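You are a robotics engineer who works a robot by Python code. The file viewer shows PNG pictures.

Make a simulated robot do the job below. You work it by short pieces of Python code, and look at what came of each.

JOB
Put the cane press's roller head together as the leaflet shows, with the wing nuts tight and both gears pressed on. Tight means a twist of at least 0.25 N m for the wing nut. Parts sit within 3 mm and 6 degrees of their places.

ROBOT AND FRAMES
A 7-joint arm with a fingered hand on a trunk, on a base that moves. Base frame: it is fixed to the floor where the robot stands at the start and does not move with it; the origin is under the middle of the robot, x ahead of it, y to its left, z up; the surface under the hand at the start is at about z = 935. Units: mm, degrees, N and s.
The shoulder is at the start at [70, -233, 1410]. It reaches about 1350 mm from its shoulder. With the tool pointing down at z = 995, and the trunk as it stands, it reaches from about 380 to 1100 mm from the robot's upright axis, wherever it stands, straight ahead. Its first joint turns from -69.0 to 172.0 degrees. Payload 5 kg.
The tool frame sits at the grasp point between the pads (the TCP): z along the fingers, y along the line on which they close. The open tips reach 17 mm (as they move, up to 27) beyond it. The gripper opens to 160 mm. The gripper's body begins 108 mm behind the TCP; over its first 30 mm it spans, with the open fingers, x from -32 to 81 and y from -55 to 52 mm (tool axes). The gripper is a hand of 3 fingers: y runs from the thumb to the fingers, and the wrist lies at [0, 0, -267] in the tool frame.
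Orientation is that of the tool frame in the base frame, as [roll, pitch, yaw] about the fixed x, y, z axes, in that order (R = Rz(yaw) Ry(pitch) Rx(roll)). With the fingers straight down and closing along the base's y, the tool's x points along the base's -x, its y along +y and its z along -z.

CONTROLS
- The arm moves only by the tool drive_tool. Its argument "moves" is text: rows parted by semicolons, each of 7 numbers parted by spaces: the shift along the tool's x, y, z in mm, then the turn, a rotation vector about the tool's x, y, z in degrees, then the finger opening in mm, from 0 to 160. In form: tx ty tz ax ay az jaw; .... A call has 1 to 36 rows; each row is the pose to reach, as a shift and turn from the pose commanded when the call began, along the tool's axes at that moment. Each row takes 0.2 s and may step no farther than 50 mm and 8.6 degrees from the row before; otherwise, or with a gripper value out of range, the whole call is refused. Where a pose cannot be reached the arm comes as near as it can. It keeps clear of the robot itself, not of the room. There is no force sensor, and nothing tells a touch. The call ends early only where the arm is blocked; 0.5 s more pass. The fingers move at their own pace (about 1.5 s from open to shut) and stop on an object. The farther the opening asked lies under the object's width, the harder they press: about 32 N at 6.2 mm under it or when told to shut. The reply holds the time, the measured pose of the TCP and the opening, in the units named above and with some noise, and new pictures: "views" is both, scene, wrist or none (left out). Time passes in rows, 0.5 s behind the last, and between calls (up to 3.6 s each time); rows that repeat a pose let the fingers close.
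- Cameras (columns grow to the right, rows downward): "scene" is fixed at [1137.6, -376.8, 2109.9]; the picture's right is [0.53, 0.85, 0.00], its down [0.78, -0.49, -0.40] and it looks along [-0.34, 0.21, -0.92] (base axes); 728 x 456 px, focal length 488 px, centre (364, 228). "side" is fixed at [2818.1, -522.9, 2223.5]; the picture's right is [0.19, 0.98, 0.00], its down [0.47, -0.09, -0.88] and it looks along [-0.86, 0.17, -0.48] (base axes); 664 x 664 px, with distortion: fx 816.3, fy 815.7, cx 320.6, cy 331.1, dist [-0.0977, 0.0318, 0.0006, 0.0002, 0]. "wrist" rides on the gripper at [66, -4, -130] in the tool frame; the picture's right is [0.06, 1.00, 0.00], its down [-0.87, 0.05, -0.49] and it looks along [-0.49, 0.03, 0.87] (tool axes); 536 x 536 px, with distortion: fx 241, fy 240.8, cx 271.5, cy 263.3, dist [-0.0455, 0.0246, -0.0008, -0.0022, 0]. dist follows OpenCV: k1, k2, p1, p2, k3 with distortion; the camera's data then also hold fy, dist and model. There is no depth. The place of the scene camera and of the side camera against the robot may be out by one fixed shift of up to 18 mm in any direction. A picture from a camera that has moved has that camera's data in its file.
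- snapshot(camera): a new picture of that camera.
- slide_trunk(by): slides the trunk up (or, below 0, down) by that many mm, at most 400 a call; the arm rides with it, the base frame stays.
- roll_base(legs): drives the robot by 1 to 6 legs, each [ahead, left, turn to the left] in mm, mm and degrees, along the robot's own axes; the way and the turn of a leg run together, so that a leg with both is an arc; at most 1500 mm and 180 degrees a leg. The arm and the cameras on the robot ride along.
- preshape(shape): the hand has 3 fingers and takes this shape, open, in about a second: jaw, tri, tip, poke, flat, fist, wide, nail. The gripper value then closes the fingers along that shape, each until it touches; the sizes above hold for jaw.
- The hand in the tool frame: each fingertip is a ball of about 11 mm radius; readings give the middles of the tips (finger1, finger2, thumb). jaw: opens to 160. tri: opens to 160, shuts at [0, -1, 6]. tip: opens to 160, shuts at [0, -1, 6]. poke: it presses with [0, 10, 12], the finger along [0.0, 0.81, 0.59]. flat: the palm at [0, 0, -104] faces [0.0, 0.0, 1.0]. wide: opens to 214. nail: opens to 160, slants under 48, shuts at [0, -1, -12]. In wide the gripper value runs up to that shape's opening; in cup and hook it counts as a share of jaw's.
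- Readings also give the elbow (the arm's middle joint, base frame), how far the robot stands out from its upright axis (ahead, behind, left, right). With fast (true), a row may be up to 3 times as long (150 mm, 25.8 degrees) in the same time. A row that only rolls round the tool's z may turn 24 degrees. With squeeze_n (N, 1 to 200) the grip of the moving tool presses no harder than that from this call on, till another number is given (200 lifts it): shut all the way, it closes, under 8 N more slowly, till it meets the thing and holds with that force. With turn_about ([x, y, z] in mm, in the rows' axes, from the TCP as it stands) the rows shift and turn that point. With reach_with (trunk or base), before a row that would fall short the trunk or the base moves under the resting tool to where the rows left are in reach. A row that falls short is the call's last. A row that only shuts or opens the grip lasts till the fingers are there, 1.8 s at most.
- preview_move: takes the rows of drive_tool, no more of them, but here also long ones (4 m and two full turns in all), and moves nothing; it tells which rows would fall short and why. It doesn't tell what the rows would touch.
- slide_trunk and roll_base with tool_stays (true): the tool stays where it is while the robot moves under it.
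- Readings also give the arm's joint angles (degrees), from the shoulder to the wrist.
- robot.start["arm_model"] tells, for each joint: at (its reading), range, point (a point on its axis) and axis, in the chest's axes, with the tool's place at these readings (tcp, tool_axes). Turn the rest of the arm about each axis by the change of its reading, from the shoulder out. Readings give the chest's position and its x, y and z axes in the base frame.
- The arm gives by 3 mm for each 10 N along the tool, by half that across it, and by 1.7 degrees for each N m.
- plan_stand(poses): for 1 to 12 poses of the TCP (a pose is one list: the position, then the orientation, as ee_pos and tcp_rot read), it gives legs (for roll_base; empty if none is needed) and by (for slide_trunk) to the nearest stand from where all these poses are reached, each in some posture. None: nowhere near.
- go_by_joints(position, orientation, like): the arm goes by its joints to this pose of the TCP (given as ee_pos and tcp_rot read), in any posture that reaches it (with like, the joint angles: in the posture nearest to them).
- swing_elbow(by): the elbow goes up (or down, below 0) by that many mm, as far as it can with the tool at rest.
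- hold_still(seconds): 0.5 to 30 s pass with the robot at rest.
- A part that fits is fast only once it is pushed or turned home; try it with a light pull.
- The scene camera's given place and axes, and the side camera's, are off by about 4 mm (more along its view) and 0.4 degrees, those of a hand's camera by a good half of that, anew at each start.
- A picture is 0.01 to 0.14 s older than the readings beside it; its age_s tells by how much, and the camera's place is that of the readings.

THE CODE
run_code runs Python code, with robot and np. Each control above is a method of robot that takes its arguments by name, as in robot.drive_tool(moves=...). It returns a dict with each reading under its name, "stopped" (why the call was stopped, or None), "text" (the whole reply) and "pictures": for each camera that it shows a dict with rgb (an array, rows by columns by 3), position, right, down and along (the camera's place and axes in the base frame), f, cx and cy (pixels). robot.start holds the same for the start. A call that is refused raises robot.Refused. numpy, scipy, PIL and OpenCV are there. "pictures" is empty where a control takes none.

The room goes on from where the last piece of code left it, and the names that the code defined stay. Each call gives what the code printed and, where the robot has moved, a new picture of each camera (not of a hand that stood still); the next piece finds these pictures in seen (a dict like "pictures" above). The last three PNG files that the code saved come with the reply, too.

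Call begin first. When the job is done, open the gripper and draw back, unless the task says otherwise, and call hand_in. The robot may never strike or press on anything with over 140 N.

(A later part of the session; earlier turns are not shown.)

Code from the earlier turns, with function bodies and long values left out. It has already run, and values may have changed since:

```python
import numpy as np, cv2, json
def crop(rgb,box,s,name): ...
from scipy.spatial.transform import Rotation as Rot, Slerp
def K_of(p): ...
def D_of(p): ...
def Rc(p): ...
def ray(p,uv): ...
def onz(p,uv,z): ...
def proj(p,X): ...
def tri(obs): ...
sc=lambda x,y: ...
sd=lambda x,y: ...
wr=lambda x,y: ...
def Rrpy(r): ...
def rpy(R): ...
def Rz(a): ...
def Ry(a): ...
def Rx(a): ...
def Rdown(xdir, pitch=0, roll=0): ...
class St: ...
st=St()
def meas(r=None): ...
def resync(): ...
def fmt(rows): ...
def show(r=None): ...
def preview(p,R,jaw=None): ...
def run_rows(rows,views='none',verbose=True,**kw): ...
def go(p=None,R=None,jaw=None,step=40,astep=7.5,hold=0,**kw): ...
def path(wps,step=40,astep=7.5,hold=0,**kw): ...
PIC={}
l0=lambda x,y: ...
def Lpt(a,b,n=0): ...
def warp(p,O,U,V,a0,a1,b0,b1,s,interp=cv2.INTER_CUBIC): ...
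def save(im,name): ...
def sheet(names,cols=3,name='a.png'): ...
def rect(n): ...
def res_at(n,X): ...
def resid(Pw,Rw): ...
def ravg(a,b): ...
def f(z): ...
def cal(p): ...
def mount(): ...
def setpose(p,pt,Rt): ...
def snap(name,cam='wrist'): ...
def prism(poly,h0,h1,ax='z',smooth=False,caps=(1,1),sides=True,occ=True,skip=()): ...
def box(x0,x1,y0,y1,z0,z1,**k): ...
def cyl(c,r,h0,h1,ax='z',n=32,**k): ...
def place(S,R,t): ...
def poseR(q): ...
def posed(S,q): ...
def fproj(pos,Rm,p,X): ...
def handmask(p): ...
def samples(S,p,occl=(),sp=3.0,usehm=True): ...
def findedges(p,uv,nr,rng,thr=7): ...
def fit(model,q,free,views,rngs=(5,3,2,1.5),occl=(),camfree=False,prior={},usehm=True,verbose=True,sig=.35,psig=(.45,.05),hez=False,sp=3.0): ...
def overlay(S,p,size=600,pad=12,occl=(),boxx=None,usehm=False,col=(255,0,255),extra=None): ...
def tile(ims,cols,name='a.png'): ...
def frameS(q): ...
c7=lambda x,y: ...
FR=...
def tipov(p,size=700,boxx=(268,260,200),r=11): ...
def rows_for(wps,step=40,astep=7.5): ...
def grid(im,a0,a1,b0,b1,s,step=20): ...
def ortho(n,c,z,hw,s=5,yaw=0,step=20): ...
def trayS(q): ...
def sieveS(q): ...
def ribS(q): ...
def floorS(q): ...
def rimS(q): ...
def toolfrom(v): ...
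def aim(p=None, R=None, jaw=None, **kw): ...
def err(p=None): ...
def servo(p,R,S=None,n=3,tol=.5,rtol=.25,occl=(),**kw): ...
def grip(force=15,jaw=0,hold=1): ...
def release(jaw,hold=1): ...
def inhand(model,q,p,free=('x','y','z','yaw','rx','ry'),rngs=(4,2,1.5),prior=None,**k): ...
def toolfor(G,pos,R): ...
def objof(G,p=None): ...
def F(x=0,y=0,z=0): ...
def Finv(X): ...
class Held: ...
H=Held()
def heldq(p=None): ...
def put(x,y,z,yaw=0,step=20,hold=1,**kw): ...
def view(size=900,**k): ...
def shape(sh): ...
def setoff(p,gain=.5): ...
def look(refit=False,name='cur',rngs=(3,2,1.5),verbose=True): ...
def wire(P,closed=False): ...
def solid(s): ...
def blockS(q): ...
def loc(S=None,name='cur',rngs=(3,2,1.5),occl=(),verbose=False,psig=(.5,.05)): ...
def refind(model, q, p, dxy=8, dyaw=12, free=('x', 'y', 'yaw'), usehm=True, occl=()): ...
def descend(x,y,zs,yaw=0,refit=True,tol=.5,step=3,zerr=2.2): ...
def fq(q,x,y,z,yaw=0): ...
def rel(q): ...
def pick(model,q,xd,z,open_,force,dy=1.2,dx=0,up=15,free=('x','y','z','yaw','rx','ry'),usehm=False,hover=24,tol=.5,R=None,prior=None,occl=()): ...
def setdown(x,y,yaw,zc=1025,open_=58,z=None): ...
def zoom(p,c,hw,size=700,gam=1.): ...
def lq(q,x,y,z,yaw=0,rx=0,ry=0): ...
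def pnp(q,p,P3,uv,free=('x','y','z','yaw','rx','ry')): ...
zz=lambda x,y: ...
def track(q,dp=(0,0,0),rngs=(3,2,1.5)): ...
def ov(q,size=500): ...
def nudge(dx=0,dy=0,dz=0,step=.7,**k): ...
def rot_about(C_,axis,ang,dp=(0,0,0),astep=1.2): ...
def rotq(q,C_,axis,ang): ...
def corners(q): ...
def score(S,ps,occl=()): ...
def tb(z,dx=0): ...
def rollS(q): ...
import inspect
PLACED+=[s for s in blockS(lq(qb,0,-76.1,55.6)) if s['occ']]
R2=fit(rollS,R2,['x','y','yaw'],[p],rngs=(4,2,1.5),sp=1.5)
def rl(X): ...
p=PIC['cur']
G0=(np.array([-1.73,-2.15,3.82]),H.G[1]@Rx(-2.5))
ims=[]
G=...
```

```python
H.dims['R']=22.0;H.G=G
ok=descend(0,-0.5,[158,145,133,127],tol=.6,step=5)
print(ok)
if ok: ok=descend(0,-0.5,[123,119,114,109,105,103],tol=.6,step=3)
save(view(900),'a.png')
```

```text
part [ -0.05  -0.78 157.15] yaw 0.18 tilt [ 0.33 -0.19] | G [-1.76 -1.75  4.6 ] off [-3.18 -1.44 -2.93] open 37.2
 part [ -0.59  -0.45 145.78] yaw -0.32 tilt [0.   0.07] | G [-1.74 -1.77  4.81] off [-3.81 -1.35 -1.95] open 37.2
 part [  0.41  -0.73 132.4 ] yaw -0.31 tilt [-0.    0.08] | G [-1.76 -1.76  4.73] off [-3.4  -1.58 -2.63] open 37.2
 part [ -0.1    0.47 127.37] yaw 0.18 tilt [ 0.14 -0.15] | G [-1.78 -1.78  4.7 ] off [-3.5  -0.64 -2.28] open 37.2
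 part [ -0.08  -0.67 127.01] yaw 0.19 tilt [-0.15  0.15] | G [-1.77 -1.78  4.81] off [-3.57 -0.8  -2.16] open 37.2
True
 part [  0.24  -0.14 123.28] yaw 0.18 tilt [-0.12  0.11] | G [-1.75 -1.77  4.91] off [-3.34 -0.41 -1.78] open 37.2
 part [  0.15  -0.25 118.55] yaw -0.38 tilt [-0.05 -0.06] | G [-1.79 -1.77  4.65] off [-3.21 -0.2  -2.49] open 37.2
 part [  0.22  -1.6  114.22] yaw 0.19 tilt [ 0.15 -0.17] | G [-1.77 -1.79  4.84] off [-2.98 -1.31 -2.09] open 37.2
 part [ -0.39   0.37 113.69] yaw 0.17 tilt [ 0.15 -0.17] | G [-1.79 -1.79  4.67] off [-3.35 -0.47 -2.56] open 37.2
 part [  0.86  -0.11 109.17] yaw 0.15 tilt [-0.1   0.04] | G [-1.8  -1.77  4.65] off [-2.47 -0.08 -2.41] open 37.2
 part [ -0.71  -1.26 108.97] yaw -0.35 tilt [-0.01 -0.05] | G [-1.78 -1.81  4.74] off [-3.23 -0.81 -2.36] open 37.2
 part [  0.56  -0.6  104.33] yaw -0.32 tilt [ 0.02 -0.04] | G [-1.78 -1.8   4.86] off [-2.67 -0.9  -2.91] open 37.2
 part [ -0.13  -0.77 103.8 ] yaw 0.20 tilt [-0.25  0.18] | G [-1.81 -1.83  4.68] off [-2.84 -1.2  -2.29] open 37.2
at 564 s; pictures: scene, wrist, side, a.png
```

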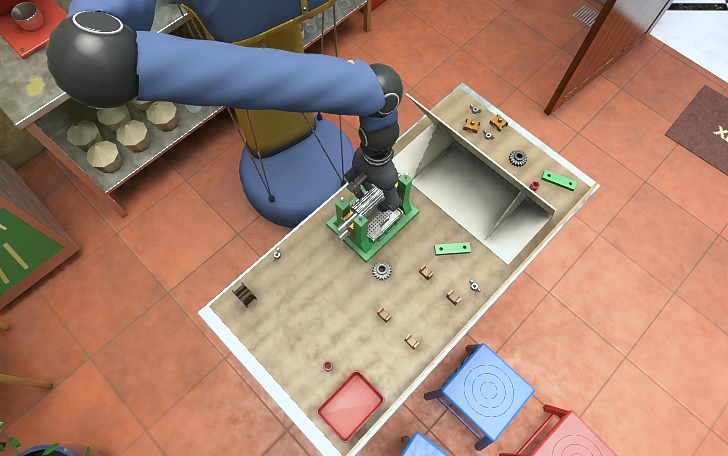

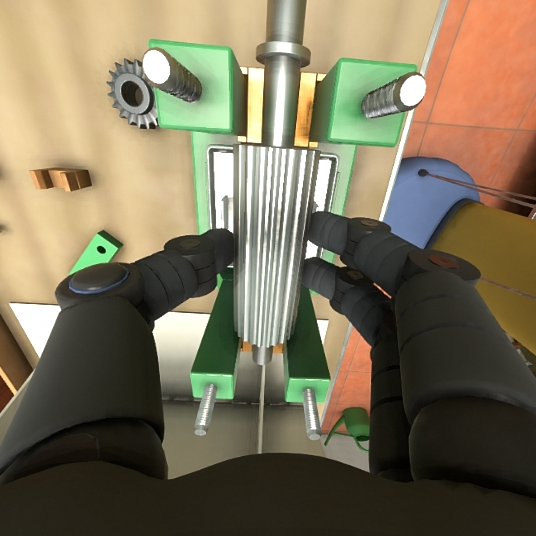

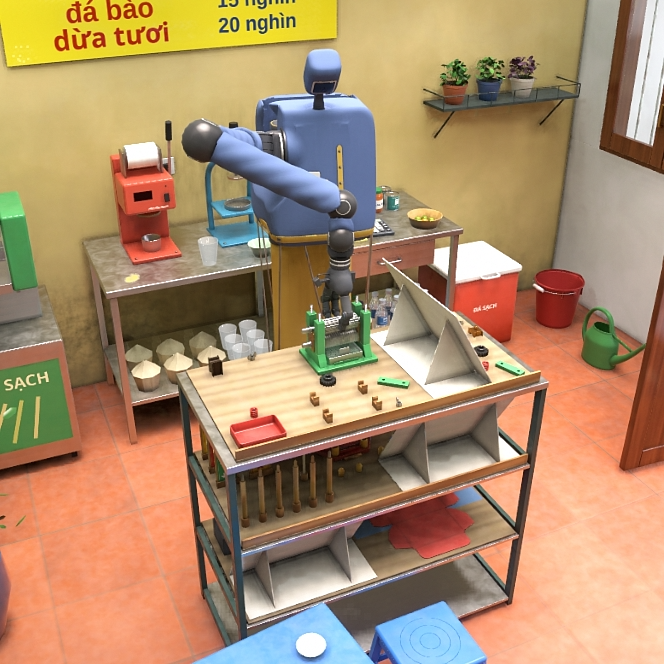

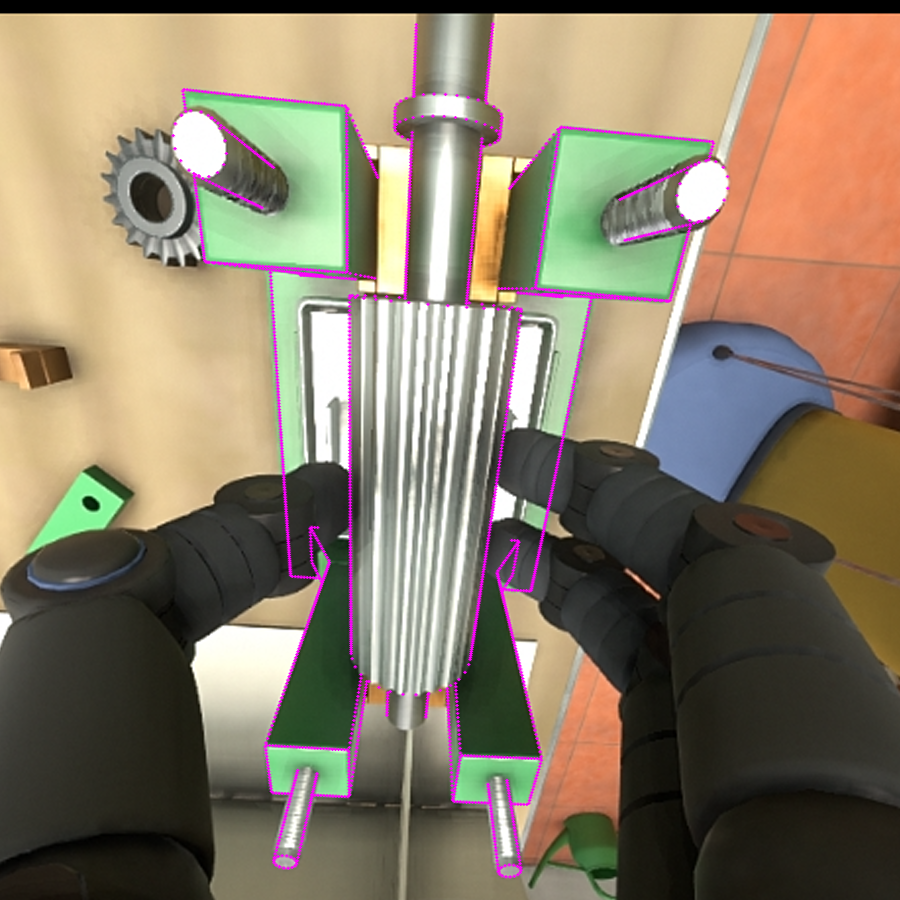

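```python
nudge(dz=-1.2);look(True)
nudge(dz=-1.0);look(True)
release(52)
q=heldq();H.model=None
go(st.p+[0,0,10],jaw=56,step=4,verbose=False,hold=1)
p=look()
q=fit(rollS,q,['x','y','z','yaw','rx'],[p],rngs=(3,2,1.5),occl=frameS(FR),sp=1.5);print(rel(q))
a=overlay(rollS(q),'cur',800,occl=frameS(FR),usehm=True)
go(st.p+[0,0,50],step=10,verbose=False,hold=1)
p=look(name='V3')
q=fit(rollS,q,['x','y','z','yaw','rx'],[p],rngs=(3,2,1.5),occl=frameS(FR),sp=1.5);print(rel(q))
R2p=q
tile([a,overlay(rollS(q),'cur',800,occl=frameS(FR),usehm=True)],2)
```

```text
part [ -0.61  -1.   102.86] yaw 0.18 tilt [-0.26  0.13] | G [-1.81 -1.81  4.63] off [-3.3  -1.43 -2.08] open 37.2
 part [ -0.22  -0.38 101.85] yaw 0.19 tilt [-0.29  0.09] | G [-1.8  -1.83  4.71] off [-2.93 -0.81 -2.02] open 37.2
release: open 50.8
 tool in frame [ -2.02  -2.61 116.25] vis-read [-0.64 -0.76 -0.5 ] off [-2.91 -1.38 -2.38]
n 507 med 0.34 x=714.09(0.03) y=-73.83(0.05) z=1060.73(0.17) yaw=12.71(0.02) rx=0.01(0.15) 
(array([ 0.16, -0.61, 99.78]), 0.07, 0.01, np.float64(-0.29))
 tool in frame [ -2.64  -2.59 167.23] vis-read [-0.84 -0.27 -0.03] off [-3.53 -1.36 -1.4 ]
n 430 med 0.30 x=714.07(0.04) y=-73.87(0.06) z=1060.62(0.26) yaw=12.70(0.03) rx=0.21(0.18) 
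(array([ 0.14, -0.66, 99.66]), 0.06, 0.21, np.float64(-0.29))
at 570 s; pictures: scene, wrist, side, a.png
```

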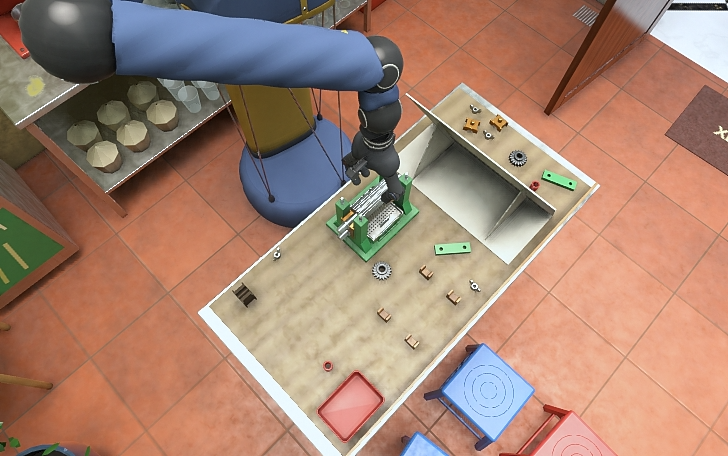

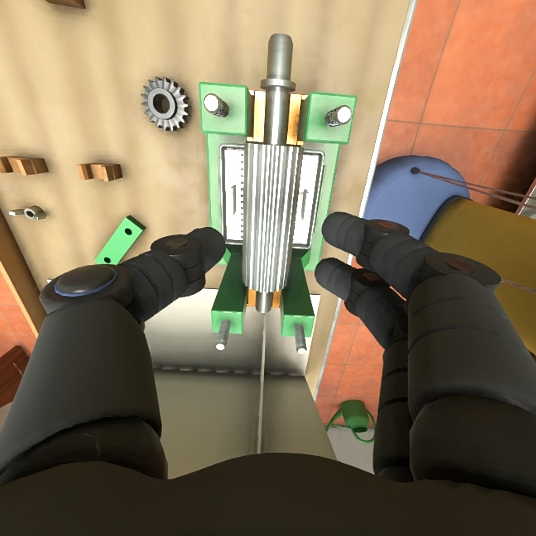

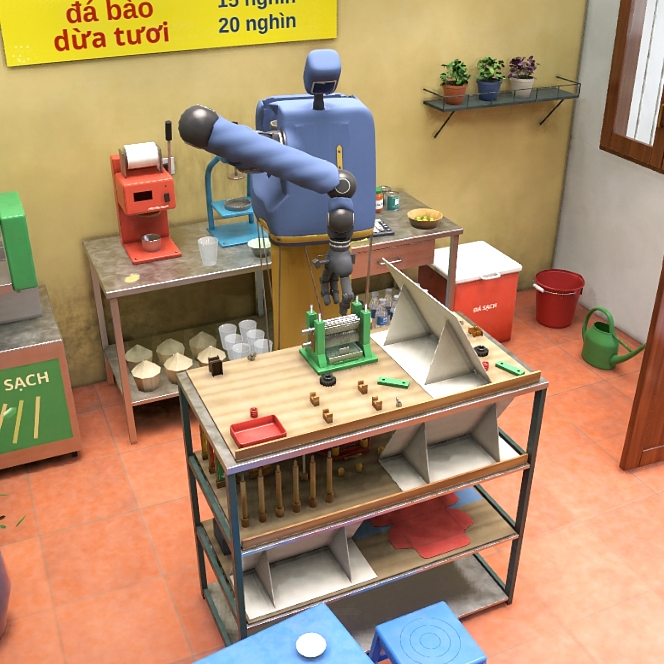

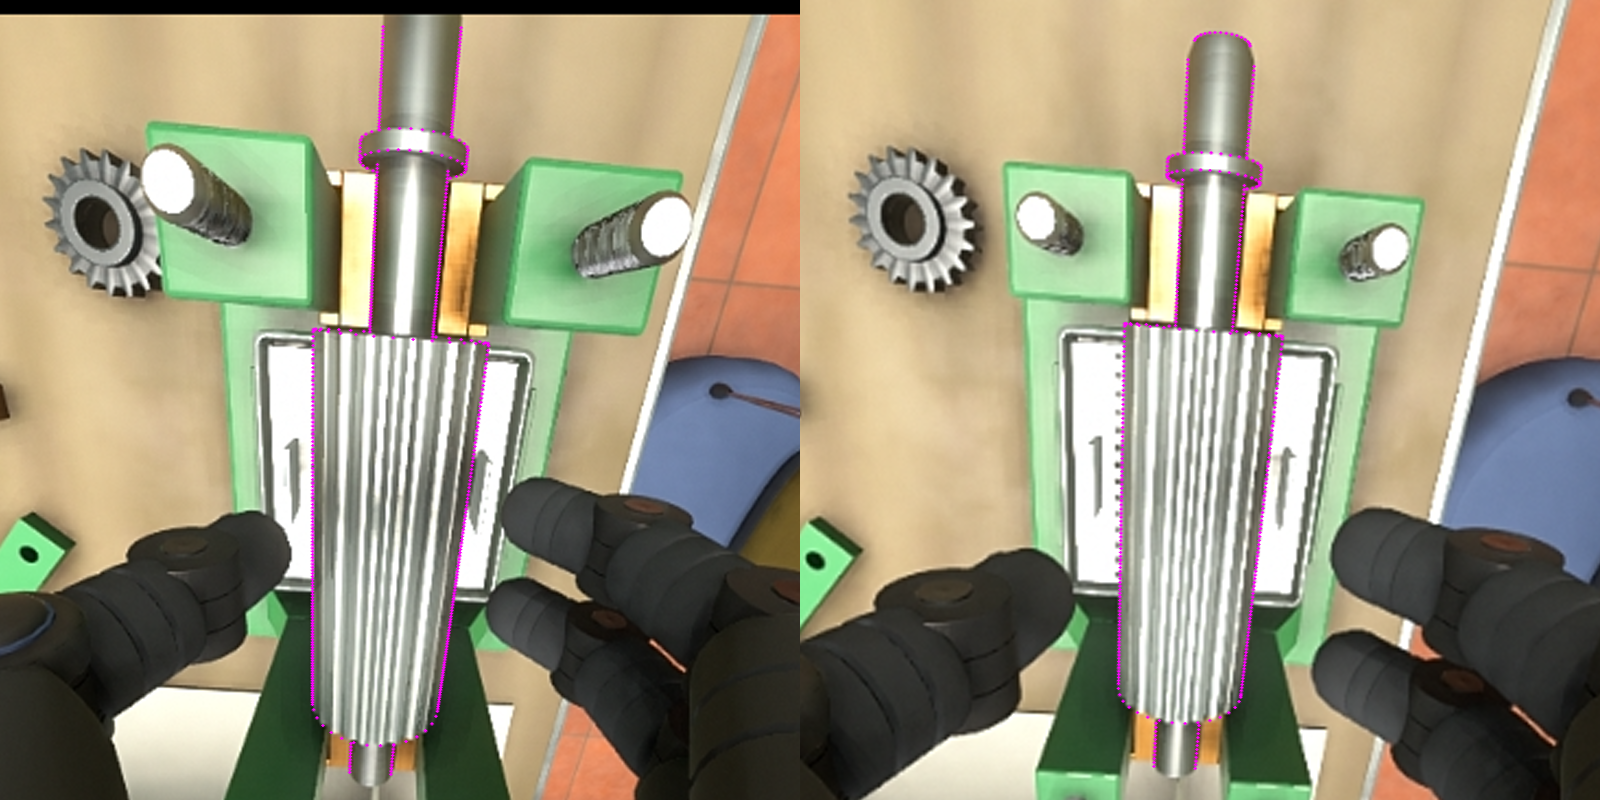

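```python
R2p=lq(R2p,0.15,-0.63,99.7);PLACED+=[s for s in rollS(R2p) if s['occ']]
go(F(-2,-2,230),step=25,verbose=False)
import json
print(json.dumps(robot.start['arm_model']))
print(st.last['text'])
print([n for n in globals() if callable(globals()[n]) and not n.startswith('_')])
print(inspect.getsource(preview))
for n in ['C0','C1','C2','C3','C4','C5','C6','C7']: print(n,PIC[n]['position'],PIC[n]['along'])
```

```text
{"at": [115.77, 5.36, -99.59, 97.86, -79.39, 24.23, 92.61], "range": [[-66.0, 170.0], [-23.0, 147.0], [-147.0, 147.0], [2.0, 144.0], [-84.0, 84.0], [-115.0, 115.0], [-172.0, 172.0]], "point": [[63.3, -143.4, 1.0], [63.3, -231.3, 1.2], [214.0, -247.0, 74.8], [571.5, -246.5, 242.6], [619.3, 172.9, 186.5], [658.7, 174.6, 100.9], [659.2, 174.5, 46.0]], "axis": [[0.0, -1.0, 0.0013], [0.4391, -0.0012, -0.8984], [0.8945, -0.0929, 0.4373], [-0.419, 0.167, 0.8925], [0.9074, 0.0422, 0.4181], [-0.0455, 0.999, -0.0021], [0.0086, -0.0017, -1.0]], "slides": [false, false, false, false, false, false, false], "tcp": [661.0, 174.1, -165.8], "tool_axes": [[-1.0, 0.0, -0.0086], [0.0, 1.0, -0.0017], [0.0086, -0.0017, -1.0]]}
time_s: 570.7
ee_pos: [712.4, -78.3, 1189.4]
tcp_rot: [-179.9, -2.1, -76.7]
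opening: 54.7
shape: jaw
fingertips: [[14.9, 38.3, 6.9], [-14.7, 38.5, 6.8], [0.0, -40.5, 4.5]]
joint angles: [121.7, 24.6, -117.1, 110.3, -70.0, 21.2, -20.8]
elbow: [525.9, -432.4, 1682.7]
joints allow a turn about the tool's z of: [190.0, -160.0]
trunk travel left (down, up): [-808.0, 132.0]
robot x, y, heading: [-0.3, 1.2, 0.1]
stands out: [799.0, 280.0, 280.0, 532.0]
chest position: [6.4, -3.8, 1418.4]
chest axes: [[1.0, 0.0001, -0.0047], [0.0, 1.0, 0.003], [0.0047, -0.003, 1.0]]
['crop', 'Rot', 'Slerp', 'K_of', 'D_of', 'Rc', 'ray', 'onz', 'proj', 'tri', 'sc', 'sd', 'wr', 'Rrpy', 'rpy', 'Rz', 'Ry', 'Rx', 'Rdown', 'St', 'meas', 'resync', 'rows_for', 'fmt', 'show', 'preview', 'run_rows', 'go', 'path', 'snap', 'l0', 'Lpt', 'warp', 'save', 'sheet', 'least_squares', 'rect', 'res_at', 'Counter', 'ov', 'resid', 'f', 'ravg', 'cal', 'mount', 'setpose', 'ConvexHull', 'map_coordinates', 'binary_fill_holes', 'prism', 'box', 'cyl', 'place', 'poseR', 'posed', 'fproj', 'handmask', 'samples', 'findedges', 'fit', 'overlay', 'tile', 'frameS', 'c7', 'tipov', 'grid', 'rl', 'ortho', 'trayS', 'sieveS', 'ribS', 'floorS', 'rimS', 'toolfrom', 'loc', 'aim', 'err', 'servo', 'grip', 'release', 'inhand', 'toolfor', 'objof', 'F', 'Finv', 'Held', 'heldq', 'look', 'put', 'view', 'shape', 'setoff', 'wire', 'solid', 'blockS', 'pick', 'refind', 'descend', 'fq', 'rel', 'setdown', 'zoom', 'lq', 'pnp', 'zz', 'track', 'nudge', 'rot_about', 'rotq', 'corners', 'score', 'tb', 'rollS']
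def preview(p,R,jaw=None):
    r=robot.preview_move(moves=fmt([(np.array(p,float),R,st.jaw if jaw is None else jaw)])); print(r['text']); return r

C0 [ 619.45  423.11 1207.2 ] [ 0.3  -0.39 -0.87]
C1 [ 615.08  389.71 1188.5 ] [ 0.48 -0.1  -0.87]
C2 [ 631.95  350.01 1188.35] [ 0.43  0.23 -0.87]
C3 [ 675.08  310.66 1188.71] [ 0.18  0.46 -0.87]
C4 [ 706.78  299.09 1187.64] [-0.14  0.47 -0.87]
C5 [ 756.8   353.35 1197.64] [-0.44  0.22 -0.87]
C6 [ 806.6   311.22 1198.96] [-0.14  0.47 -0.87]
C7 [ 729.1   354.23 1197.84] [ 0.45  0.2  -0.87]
at 571 s; pictures: scene, wrist, side
```

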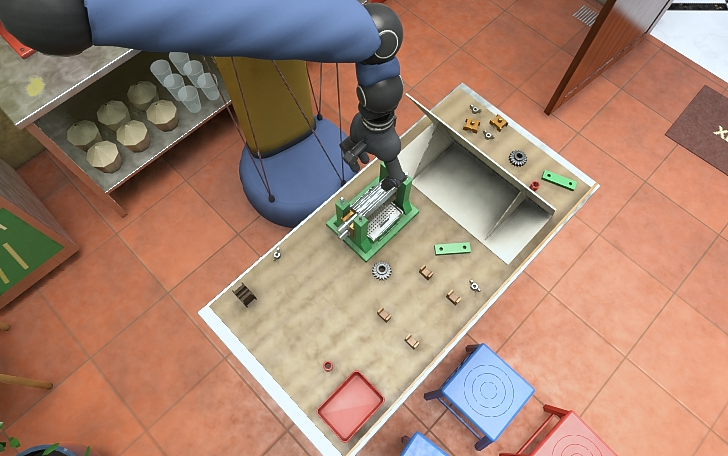

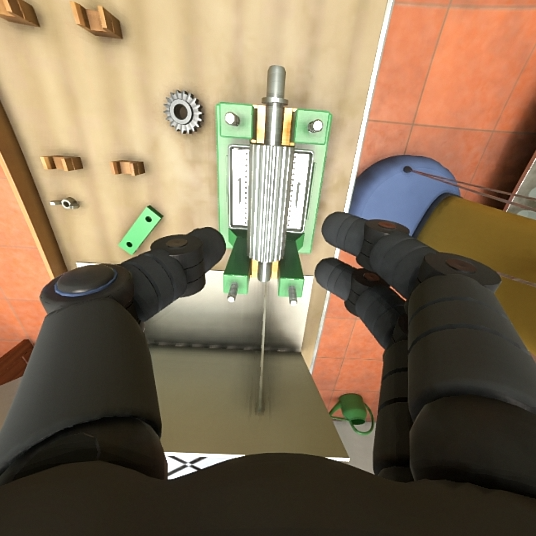

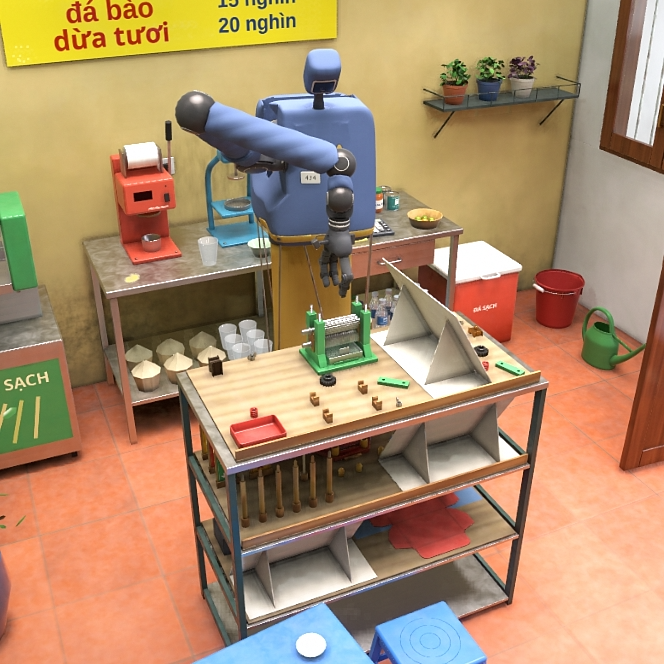

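```python
AM=robot.start['arm_model']
def fk(qs=None,r=None):
    r=r or st.last;qs=r['joint angles'] if qs is None else qs
    P=np.array(AM['point']+[AM['tcp']],float);A=np.array(AM['axis'],float);T=np.array(AM['tool_axes'],float).T
    for i in range(7):
        Rr=Rot.from_rotvec(A[i]/np.linalg.norm(A[i])*np.radians(qs[i]-AM['at'][i])).as_matrix()
        P[i+1:]=(P[i+1:]-P[i])@Rr.T+P[i];A[i+1:]=A[i+1:]@Rr.T;T=Rr@T
    Cx=np.array(r['chest axes']).T
    return P@Cx.T+np.array(r['chest position']),Cx@T
LA,LB=np.array([584,94,1215.]),np.array([995,189,1215.]);LC,LD=np.array([550,240,947.]),np.array([962,338,947.])
LP=np.array([(LA*(1-u)+LB*u)*(1-v)+(LC*(1-u)+LD*u)*v for u in np.linspace(0,1,45) for v in np.linspace(0,1,30)])
def clear():
    P,T=fk();o=[]
    for a,b in((2,3),(3,4),(4,5),(5,6)):
        X=P[a]+np.linspace(0,1,30)[:,None]*(P[b]-P[a]);o.append(round(np.linalg.norm(X[:,None]-LP[None],axis=2).min()))
    print('axis-to-leaflet (upper,fore,w1,w2)',o,'q',st.last['joint angles'],'elbow',st.last['elbow'])
P,T=fk();print(P,st.last['ee_pos'],st.last['elbow']);clear()
tile([ortho(n,(640,360),957,80,s=4.5,step=20) for n in ['C0','C1','C2','C3']],2)
```

```text
[[  69.7  -147.2  1418.67]
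 [  69.7  -235.1  1418.61]
 [ 200.01 -305.4  1498.92]
 [ 524.99 -438.8  1679.34]
 [ 666.39  -59.45 1547.29]
 [ 701.7   -66.78 1460.21]
 [ 702.66  -68.63 1405.35]
 [ 706.31  -75.73 1193.69]] [712.4, -78.3, 1189.4] [525.9, -432.4, 1682.7]
axis-to-leaflet (upper,fore,w1,w2) [620, 372, 306, 266] q [121.7, 24.6, -117.1, 110.3, -70.0, 21.2, -20.8] elbow [525.9, -432.4, 1682.7]
at 571 s; pictures: a.png
```

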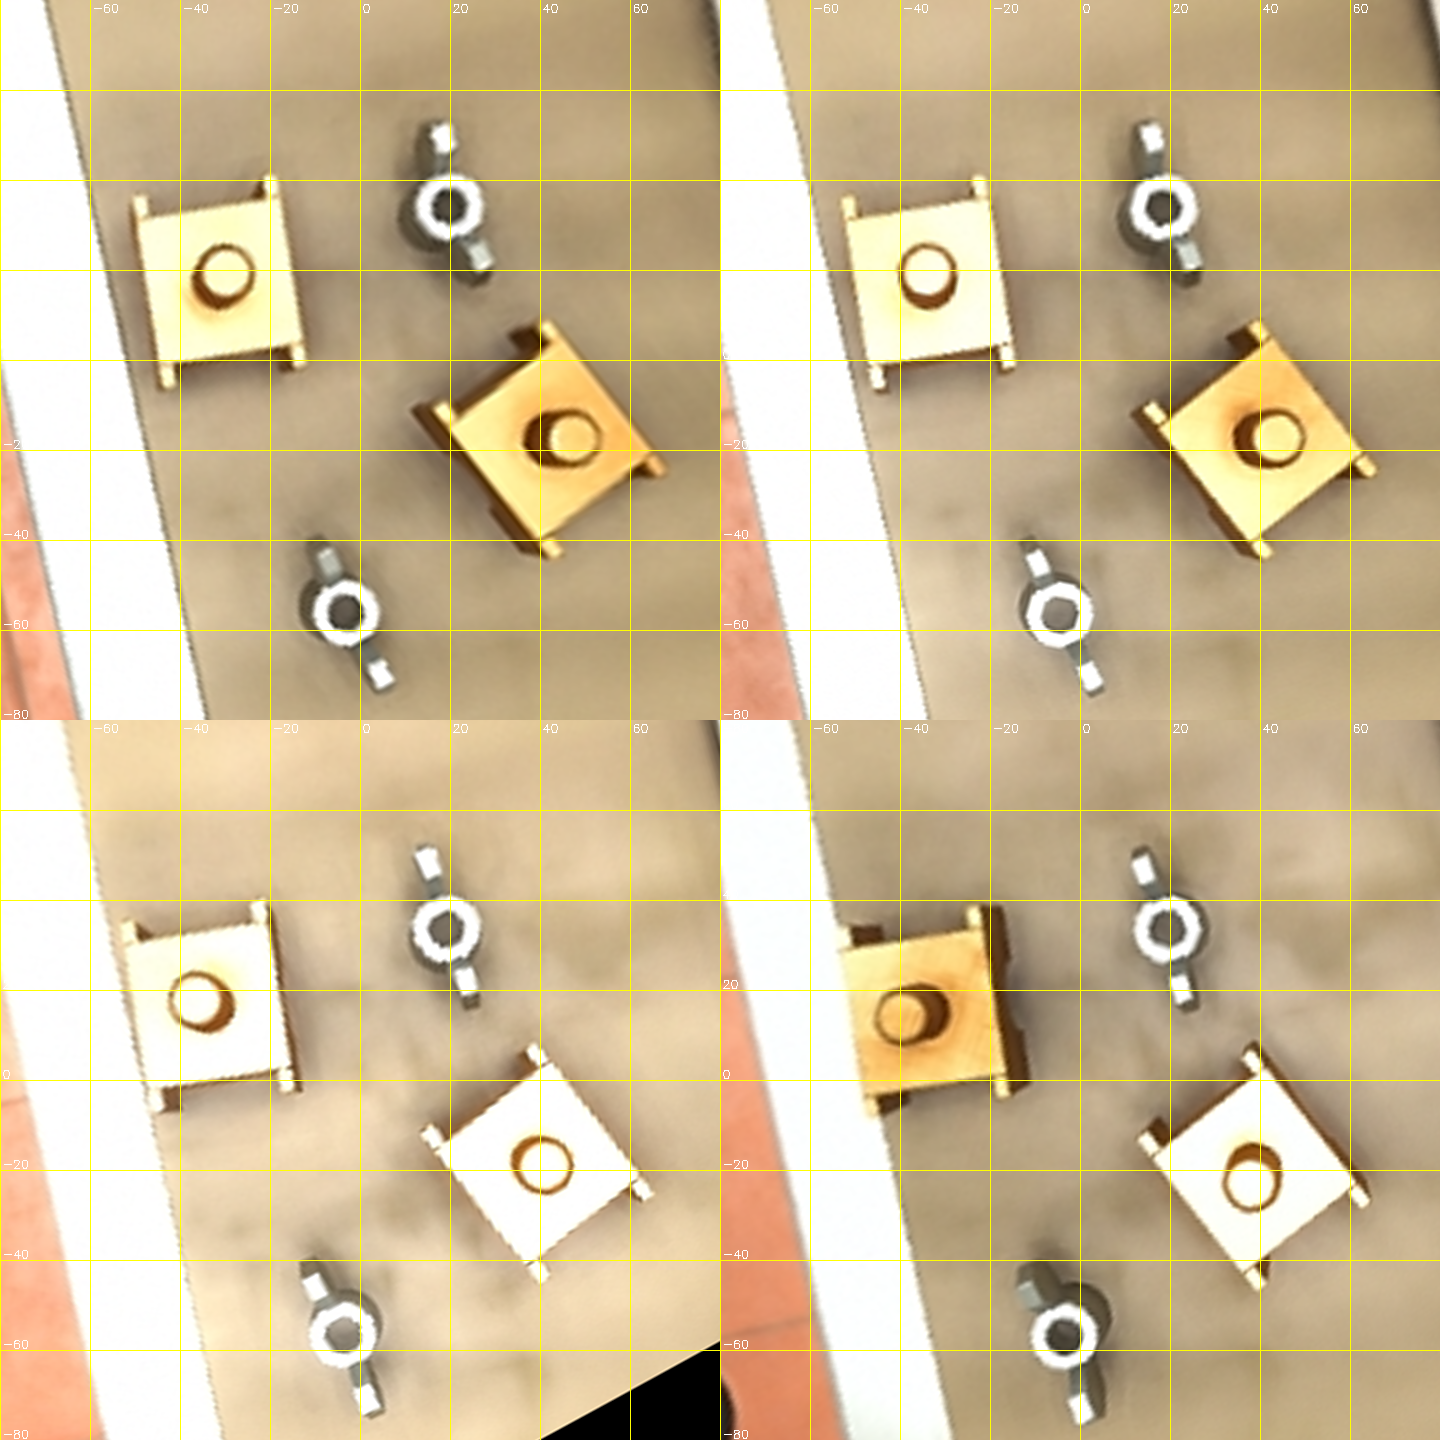

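```python
vs=[PIC[n] for n in ['C0','C1','C2','C3','C4']]
base=dict(a=16,b=15.8,f=21,t=2.9,r=8.45,z=947.,bot=0,h=15,gt=0,gb=1,pr=6,ph=8)
K1=dict(base,x=657,y=392.5,yaw=9);K2=dict(base,x=621,y=320,yaw=37)
def two(q): return blockS(dict(q,x=q['x1'],y=q['y1'],yaw=q['w1']))+blockS(dict(q,x=q['x2'],y=q['y2'],yaw=q['w2']))
q=dict(base,x1=657,y1=392.5,w1=9,x2=621,y2=320,w2=37)
q=fit(two,q,['x1','y1','w1','x2','y2','w2','h'],vs,rngs=(5,3,2),camfree=True,sp=1.5,psig=(.8,.08))
q=fit(two,q,['x1','y1','w1','x2','y2','w2','h','pr','ph'],vs,rngs=(3,2,1.5),camfree=True,sp=1.5,psig=(.8,.08))
VS=fit.views
tile([overlay(two(q),v,600,pad=25) for v in VS],3)
K1=dict(base,x=q['x1'],y=q['y1'],yaw=q['w1'],h=q['h'],pr=q['pr'],ph=q['ph']);K2=dict(K1,x=q['x2'],y=q['y2'],yaw=q['w2'])
```

```text
n 1485 med 0.15 x1=655.97(0.39) y1=393.02(0.39) w1=9.19(0.14) x2=621.67(0.39) y2=321.13(0.39) w2=38.26(0.11) h=15.34(0.44) 
n 1466 med 0.16 x1=655.99(0.39) y1=393.04(0.39) w1=9.18(0.13) x2=621.66(0.39) y2=321.11(0.39) w2=38.26(0.10) h=15.29(0.43) pr=6.56(0.06) ph=2.93(0.34)
at 571 s; pictures: a.png
```

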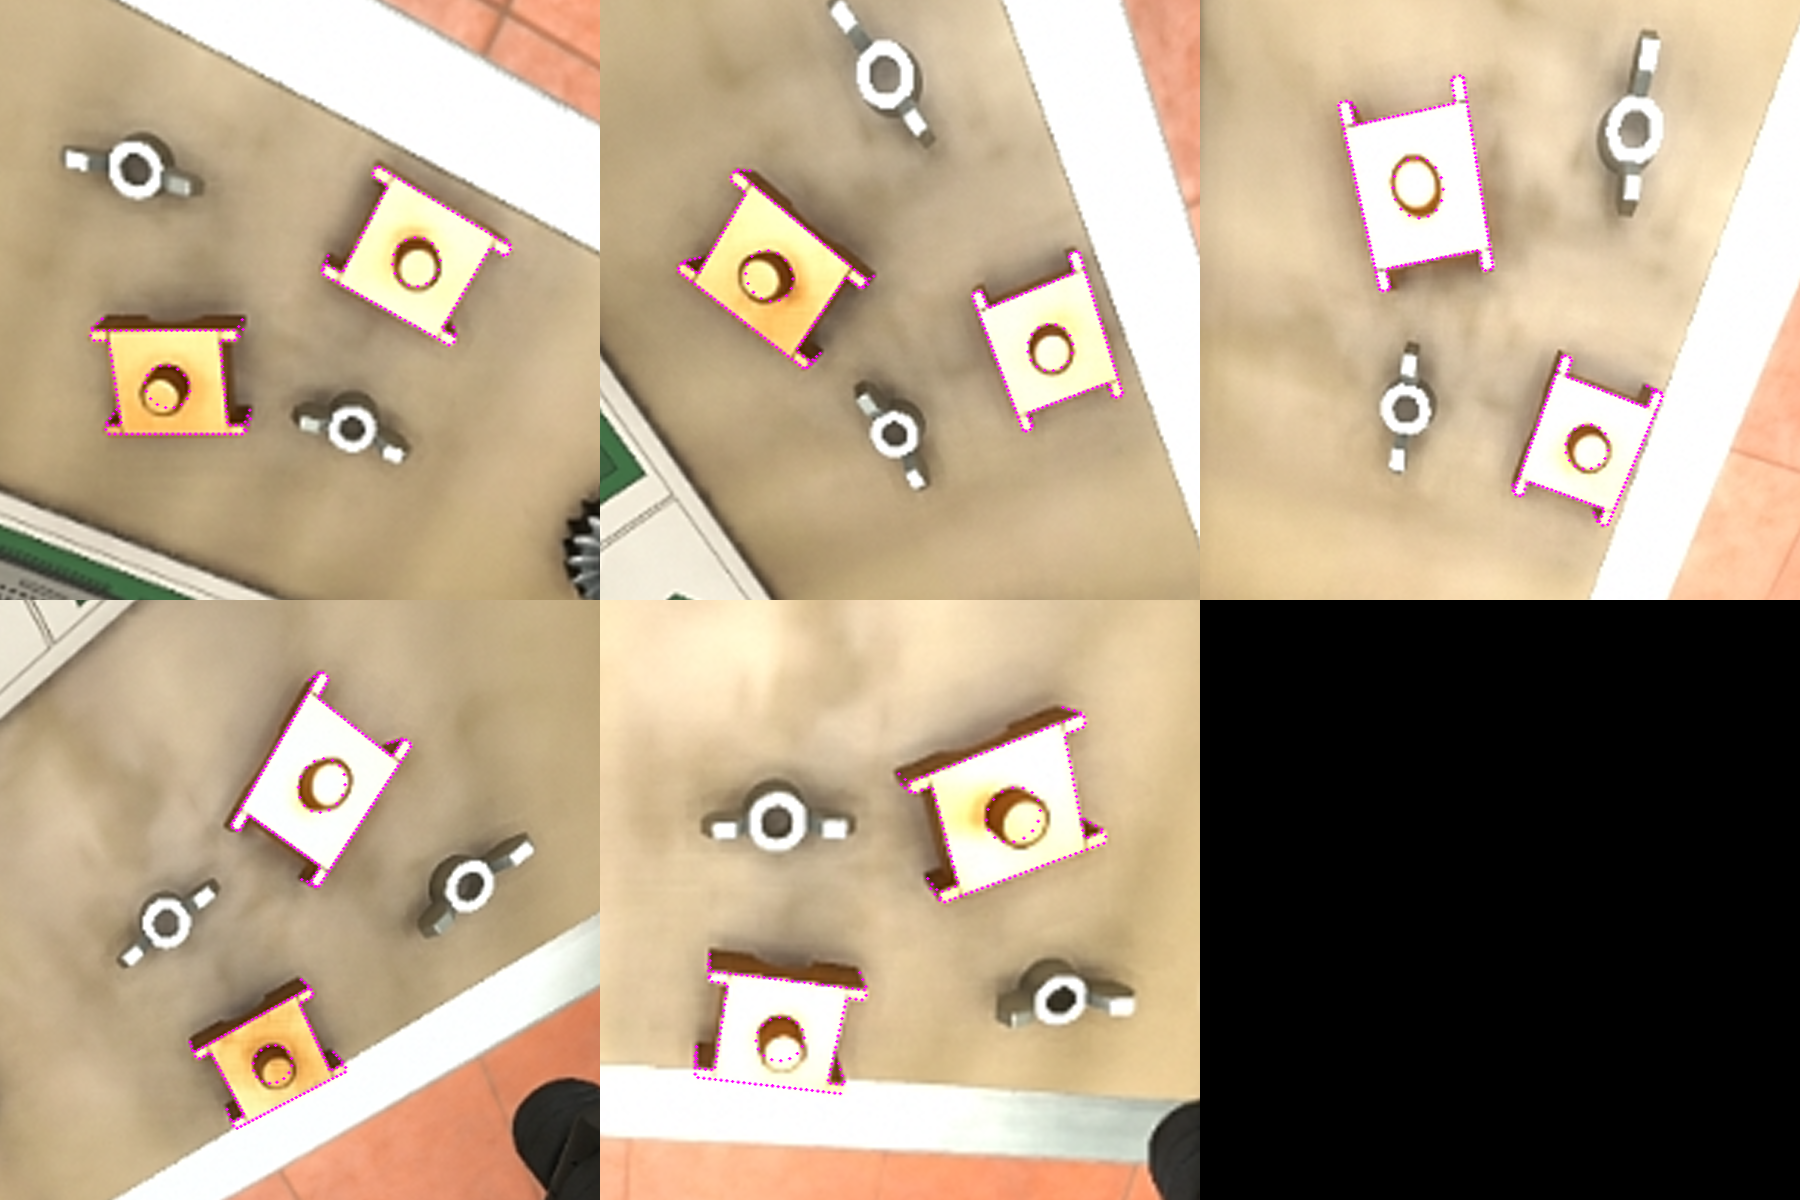

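```python
ims=[]
for c in [(671.8,342.4),(581.5,364.4)]:
    for v in VS+[PIC['C5']]:
        uv=proj(v,[[c[0],c[1],957]])[0];d=np.linalg.norm(np.array(v['position'])-[c[0],c[1],957]);ims.append(zoom(v,uv,26*241/d*1.1,300,.8))
for n,c in [('T3',(1007,38)),('V2',(672,-335)),('V3',(1007,38)),('T1',(1007,38)),('V1',(672,-335)),('V1',(1007,38))]:
    v=PIC[n];uv=proj(v,[[c[0],c[1],957]])[0];ims.append(zoom(v,uv,25,300,.8))
tile(ims,6)
```

```text
at 571 s; pictures: a.png
```

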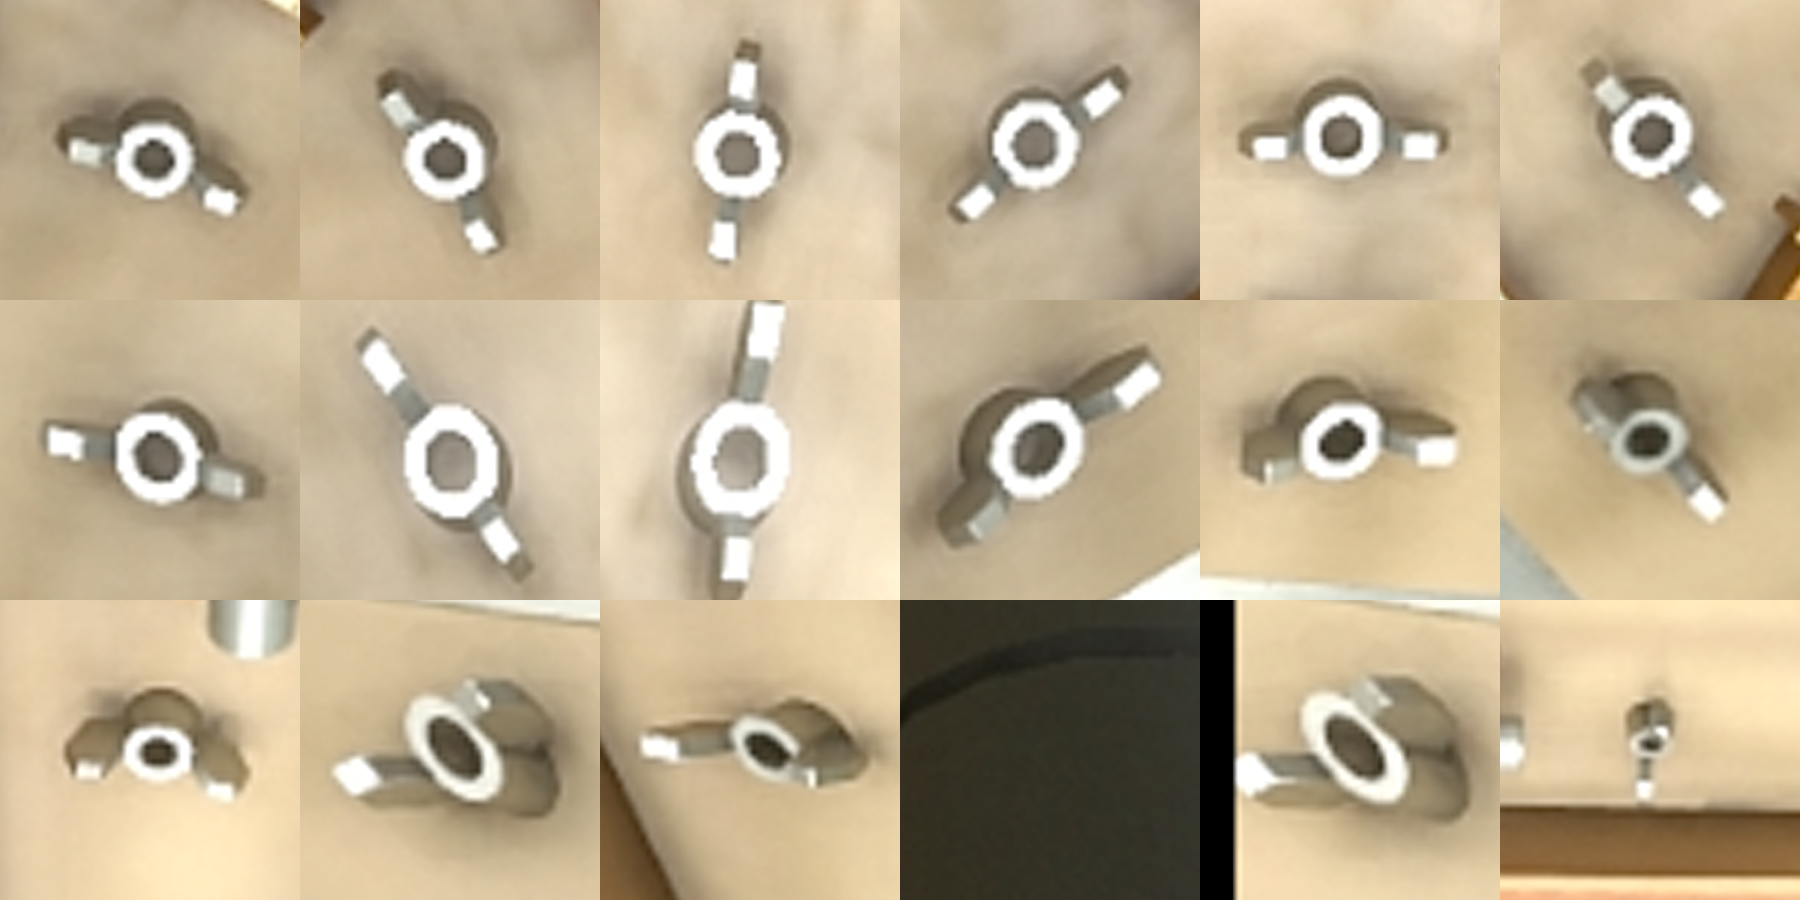

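```python
def nutS(q):
    b=cyl((0,0),q['rt'],0,q['hb'],n=20,caps=(q.get('bot',0),1));b['V'][:20,:2]*=q['rb']/q['rt']
    a=np.arange(16)*np.pi/8
    S=[b,wire(np.c_[q['rh']*np.cos(a),q['rh']*np.sin(a),np.full(16,q['hb'])],True)]
    for s_ in(-1,1):
        poly=[(s_*x,z) for x,z in[(q['rt']-.5,q['z0']),(q['w4'],q['z4']),(q['w3'],q['z3']),(q['w2'],q['hw']),(q['w1'],q['hw']),(q['rt']-.5,q['z1'])]]
        S.append(prism(poly,-q['t']/2,q['t']/2,'y',skip=[(0,5),(1,5),(2,0),(2,5)]))
    return posed(S,q)
N0=dict(rt=7.2,rb=7.6,hb=11,rh=4.,z0=2,w4=14,z4=7,w3=18,z3=14,w2=16,hw=20,w1=11.5,z1=11,t=4,z=947.)
def twon(q): return nutS(dict(q,x=q['x1'],y=q['y1'],yaw=q['a1']))+nutS(dict(q,x=q['x2'],y=q['y2'],yaw=q['a2']))
q=dict(N0,x1=673.5,y1=341,a1=15,x2=583.5,y2=364,a2=22)
q=fit(twon,q,['x1','y1','a1','x2','y2','a2','hb','hw'],VS,rngs=(4,3,2),sp=1.)
q=fit(twon,q,['x1','y1','a1','x2','y2','a2','hb','hw','rt','rb','rh','w1','w2','w3','z3','t','w4','z4'],VS,rngs=(2,1.5,1.2),sp=.8,prior={k:2 for k in N0})
ims=[]
for k in '12':
    for v in VS: ims.append(overlay(nutS(dict(q,x=q['x'+k],y=q['y'+k],yaw=q['a'+k])),v,380,pad=6))
tile(ims,5);qn=q
```

```text
n 1123 med 0.37 x1=673.77(0.08) y1=340.74(0.05) a1=17.41(0.25) x2=582.86(0.07) y2=363.80(0.04) a2=25.07(0.20) hb=8.65(0.27) hw=16.90(0.19) 
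n 1444 med 0.23 x1=673.90(0.04) y1=340.77(0.04) a1=17.50(0.16) x2=582.94(0.04) y2=363.85(0.03) a2=24.76(0.13) hb=8.63(0.21) hw=16.76(0.14) rt=7.38(0.05) rb=7.02(1.43) rh=4.10(0.20) w1=10.59(0.05) w2=16.15(0.06) w3=19.03(0.06) z3=11.64(0.28) t=3.85(0.05) w4=15.52(0.35) z4=3.17(0.47)
at 571 s; pictures: a.png
```

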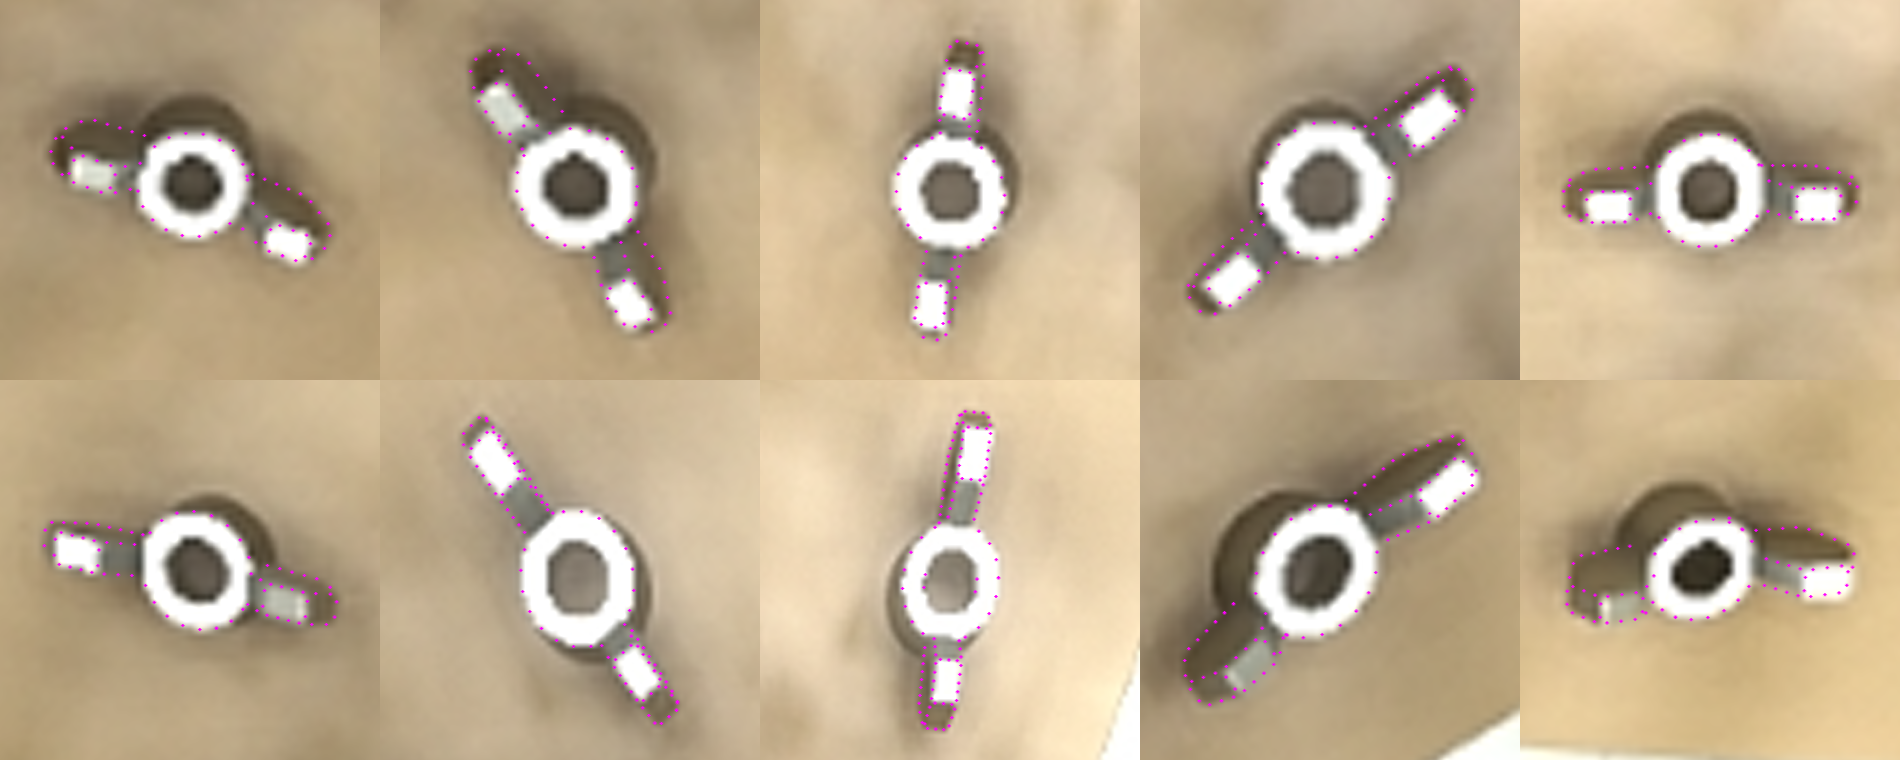

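```python
N0={k:qn[k] for k in N0};N0.update(rb=9.,z4=5,z1=8.6)
n3=dict(N0,x=qn['x1'],y=qn['y1'],yaw=qn['a1']);n4=dict(N0,x=qn['x2'],y=qn['y2'],yaw=qn['a2'])
K1['ph']=K2['ph']=10;K1['pr']=K2['pr']=6.3;K1['h']=K2['h']=15.6
go([700,-60,1300],Rdown(240),jaw=40,step=35,verbose=False)
go([660,150,1300],Rdown(200),step=40,verbose=False)
go([650,380,1300],Rdown(189.2),step=40,verbose=False);clear()
go([656,393,1120],step=35,verbose=False);clear()
go([656,393,1030],step=25,verbose=False,hold=1);clear()
p=loc(None,'T4')
K1=refind(blockS,K1,p,dxy=5,dyaw=4)
K1=fit(blockS,K1,['x','y','yaw','ph','pr'],[p],rngs=(2,1.5),sp=1.2)
save(overlay(blockS(K1)+blockS(K2)+nutS(n3)+nutS(n4),p,1000,usehm=True),'a.png')
```

```text
axis-to-leaflet (upper,fore,w1,w2) [505, 474, 444, 402] q [125.7, -16.5, -105.1, 77.1, -72.0, 38.8, 85.6] elbow [504.8, -37.8, 1718.6]
axis-to-leaflet (upper,fore,w1,w2) [410, 339, 326, 299] q [113.4, -18.8, -111.1, 78.5, -65.5, 27.0, 89.6] elbow [553.6, -19.7, 1612.3]
axis-to-leaflet (upper,fore,w1,w2) [356, 272, 281, 254] q [107.5, -20.5, -115.9, 77.6, -61.4, 22.5, 90.5] elbow [564.7, -9.4, 1558.1]
n 118 med 0.20 x=657.77(0.10) y=393.28(0.07) yaw=9.21(0.26) 
n 200 med 0.16 x=657.74(0.07) y=393.27(0.05) yaw=9.20(0.20) ph=11.46(0.76) pr=6.12(0.15)
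at 580 s; pictures: scene, wrist, side, a.png
```

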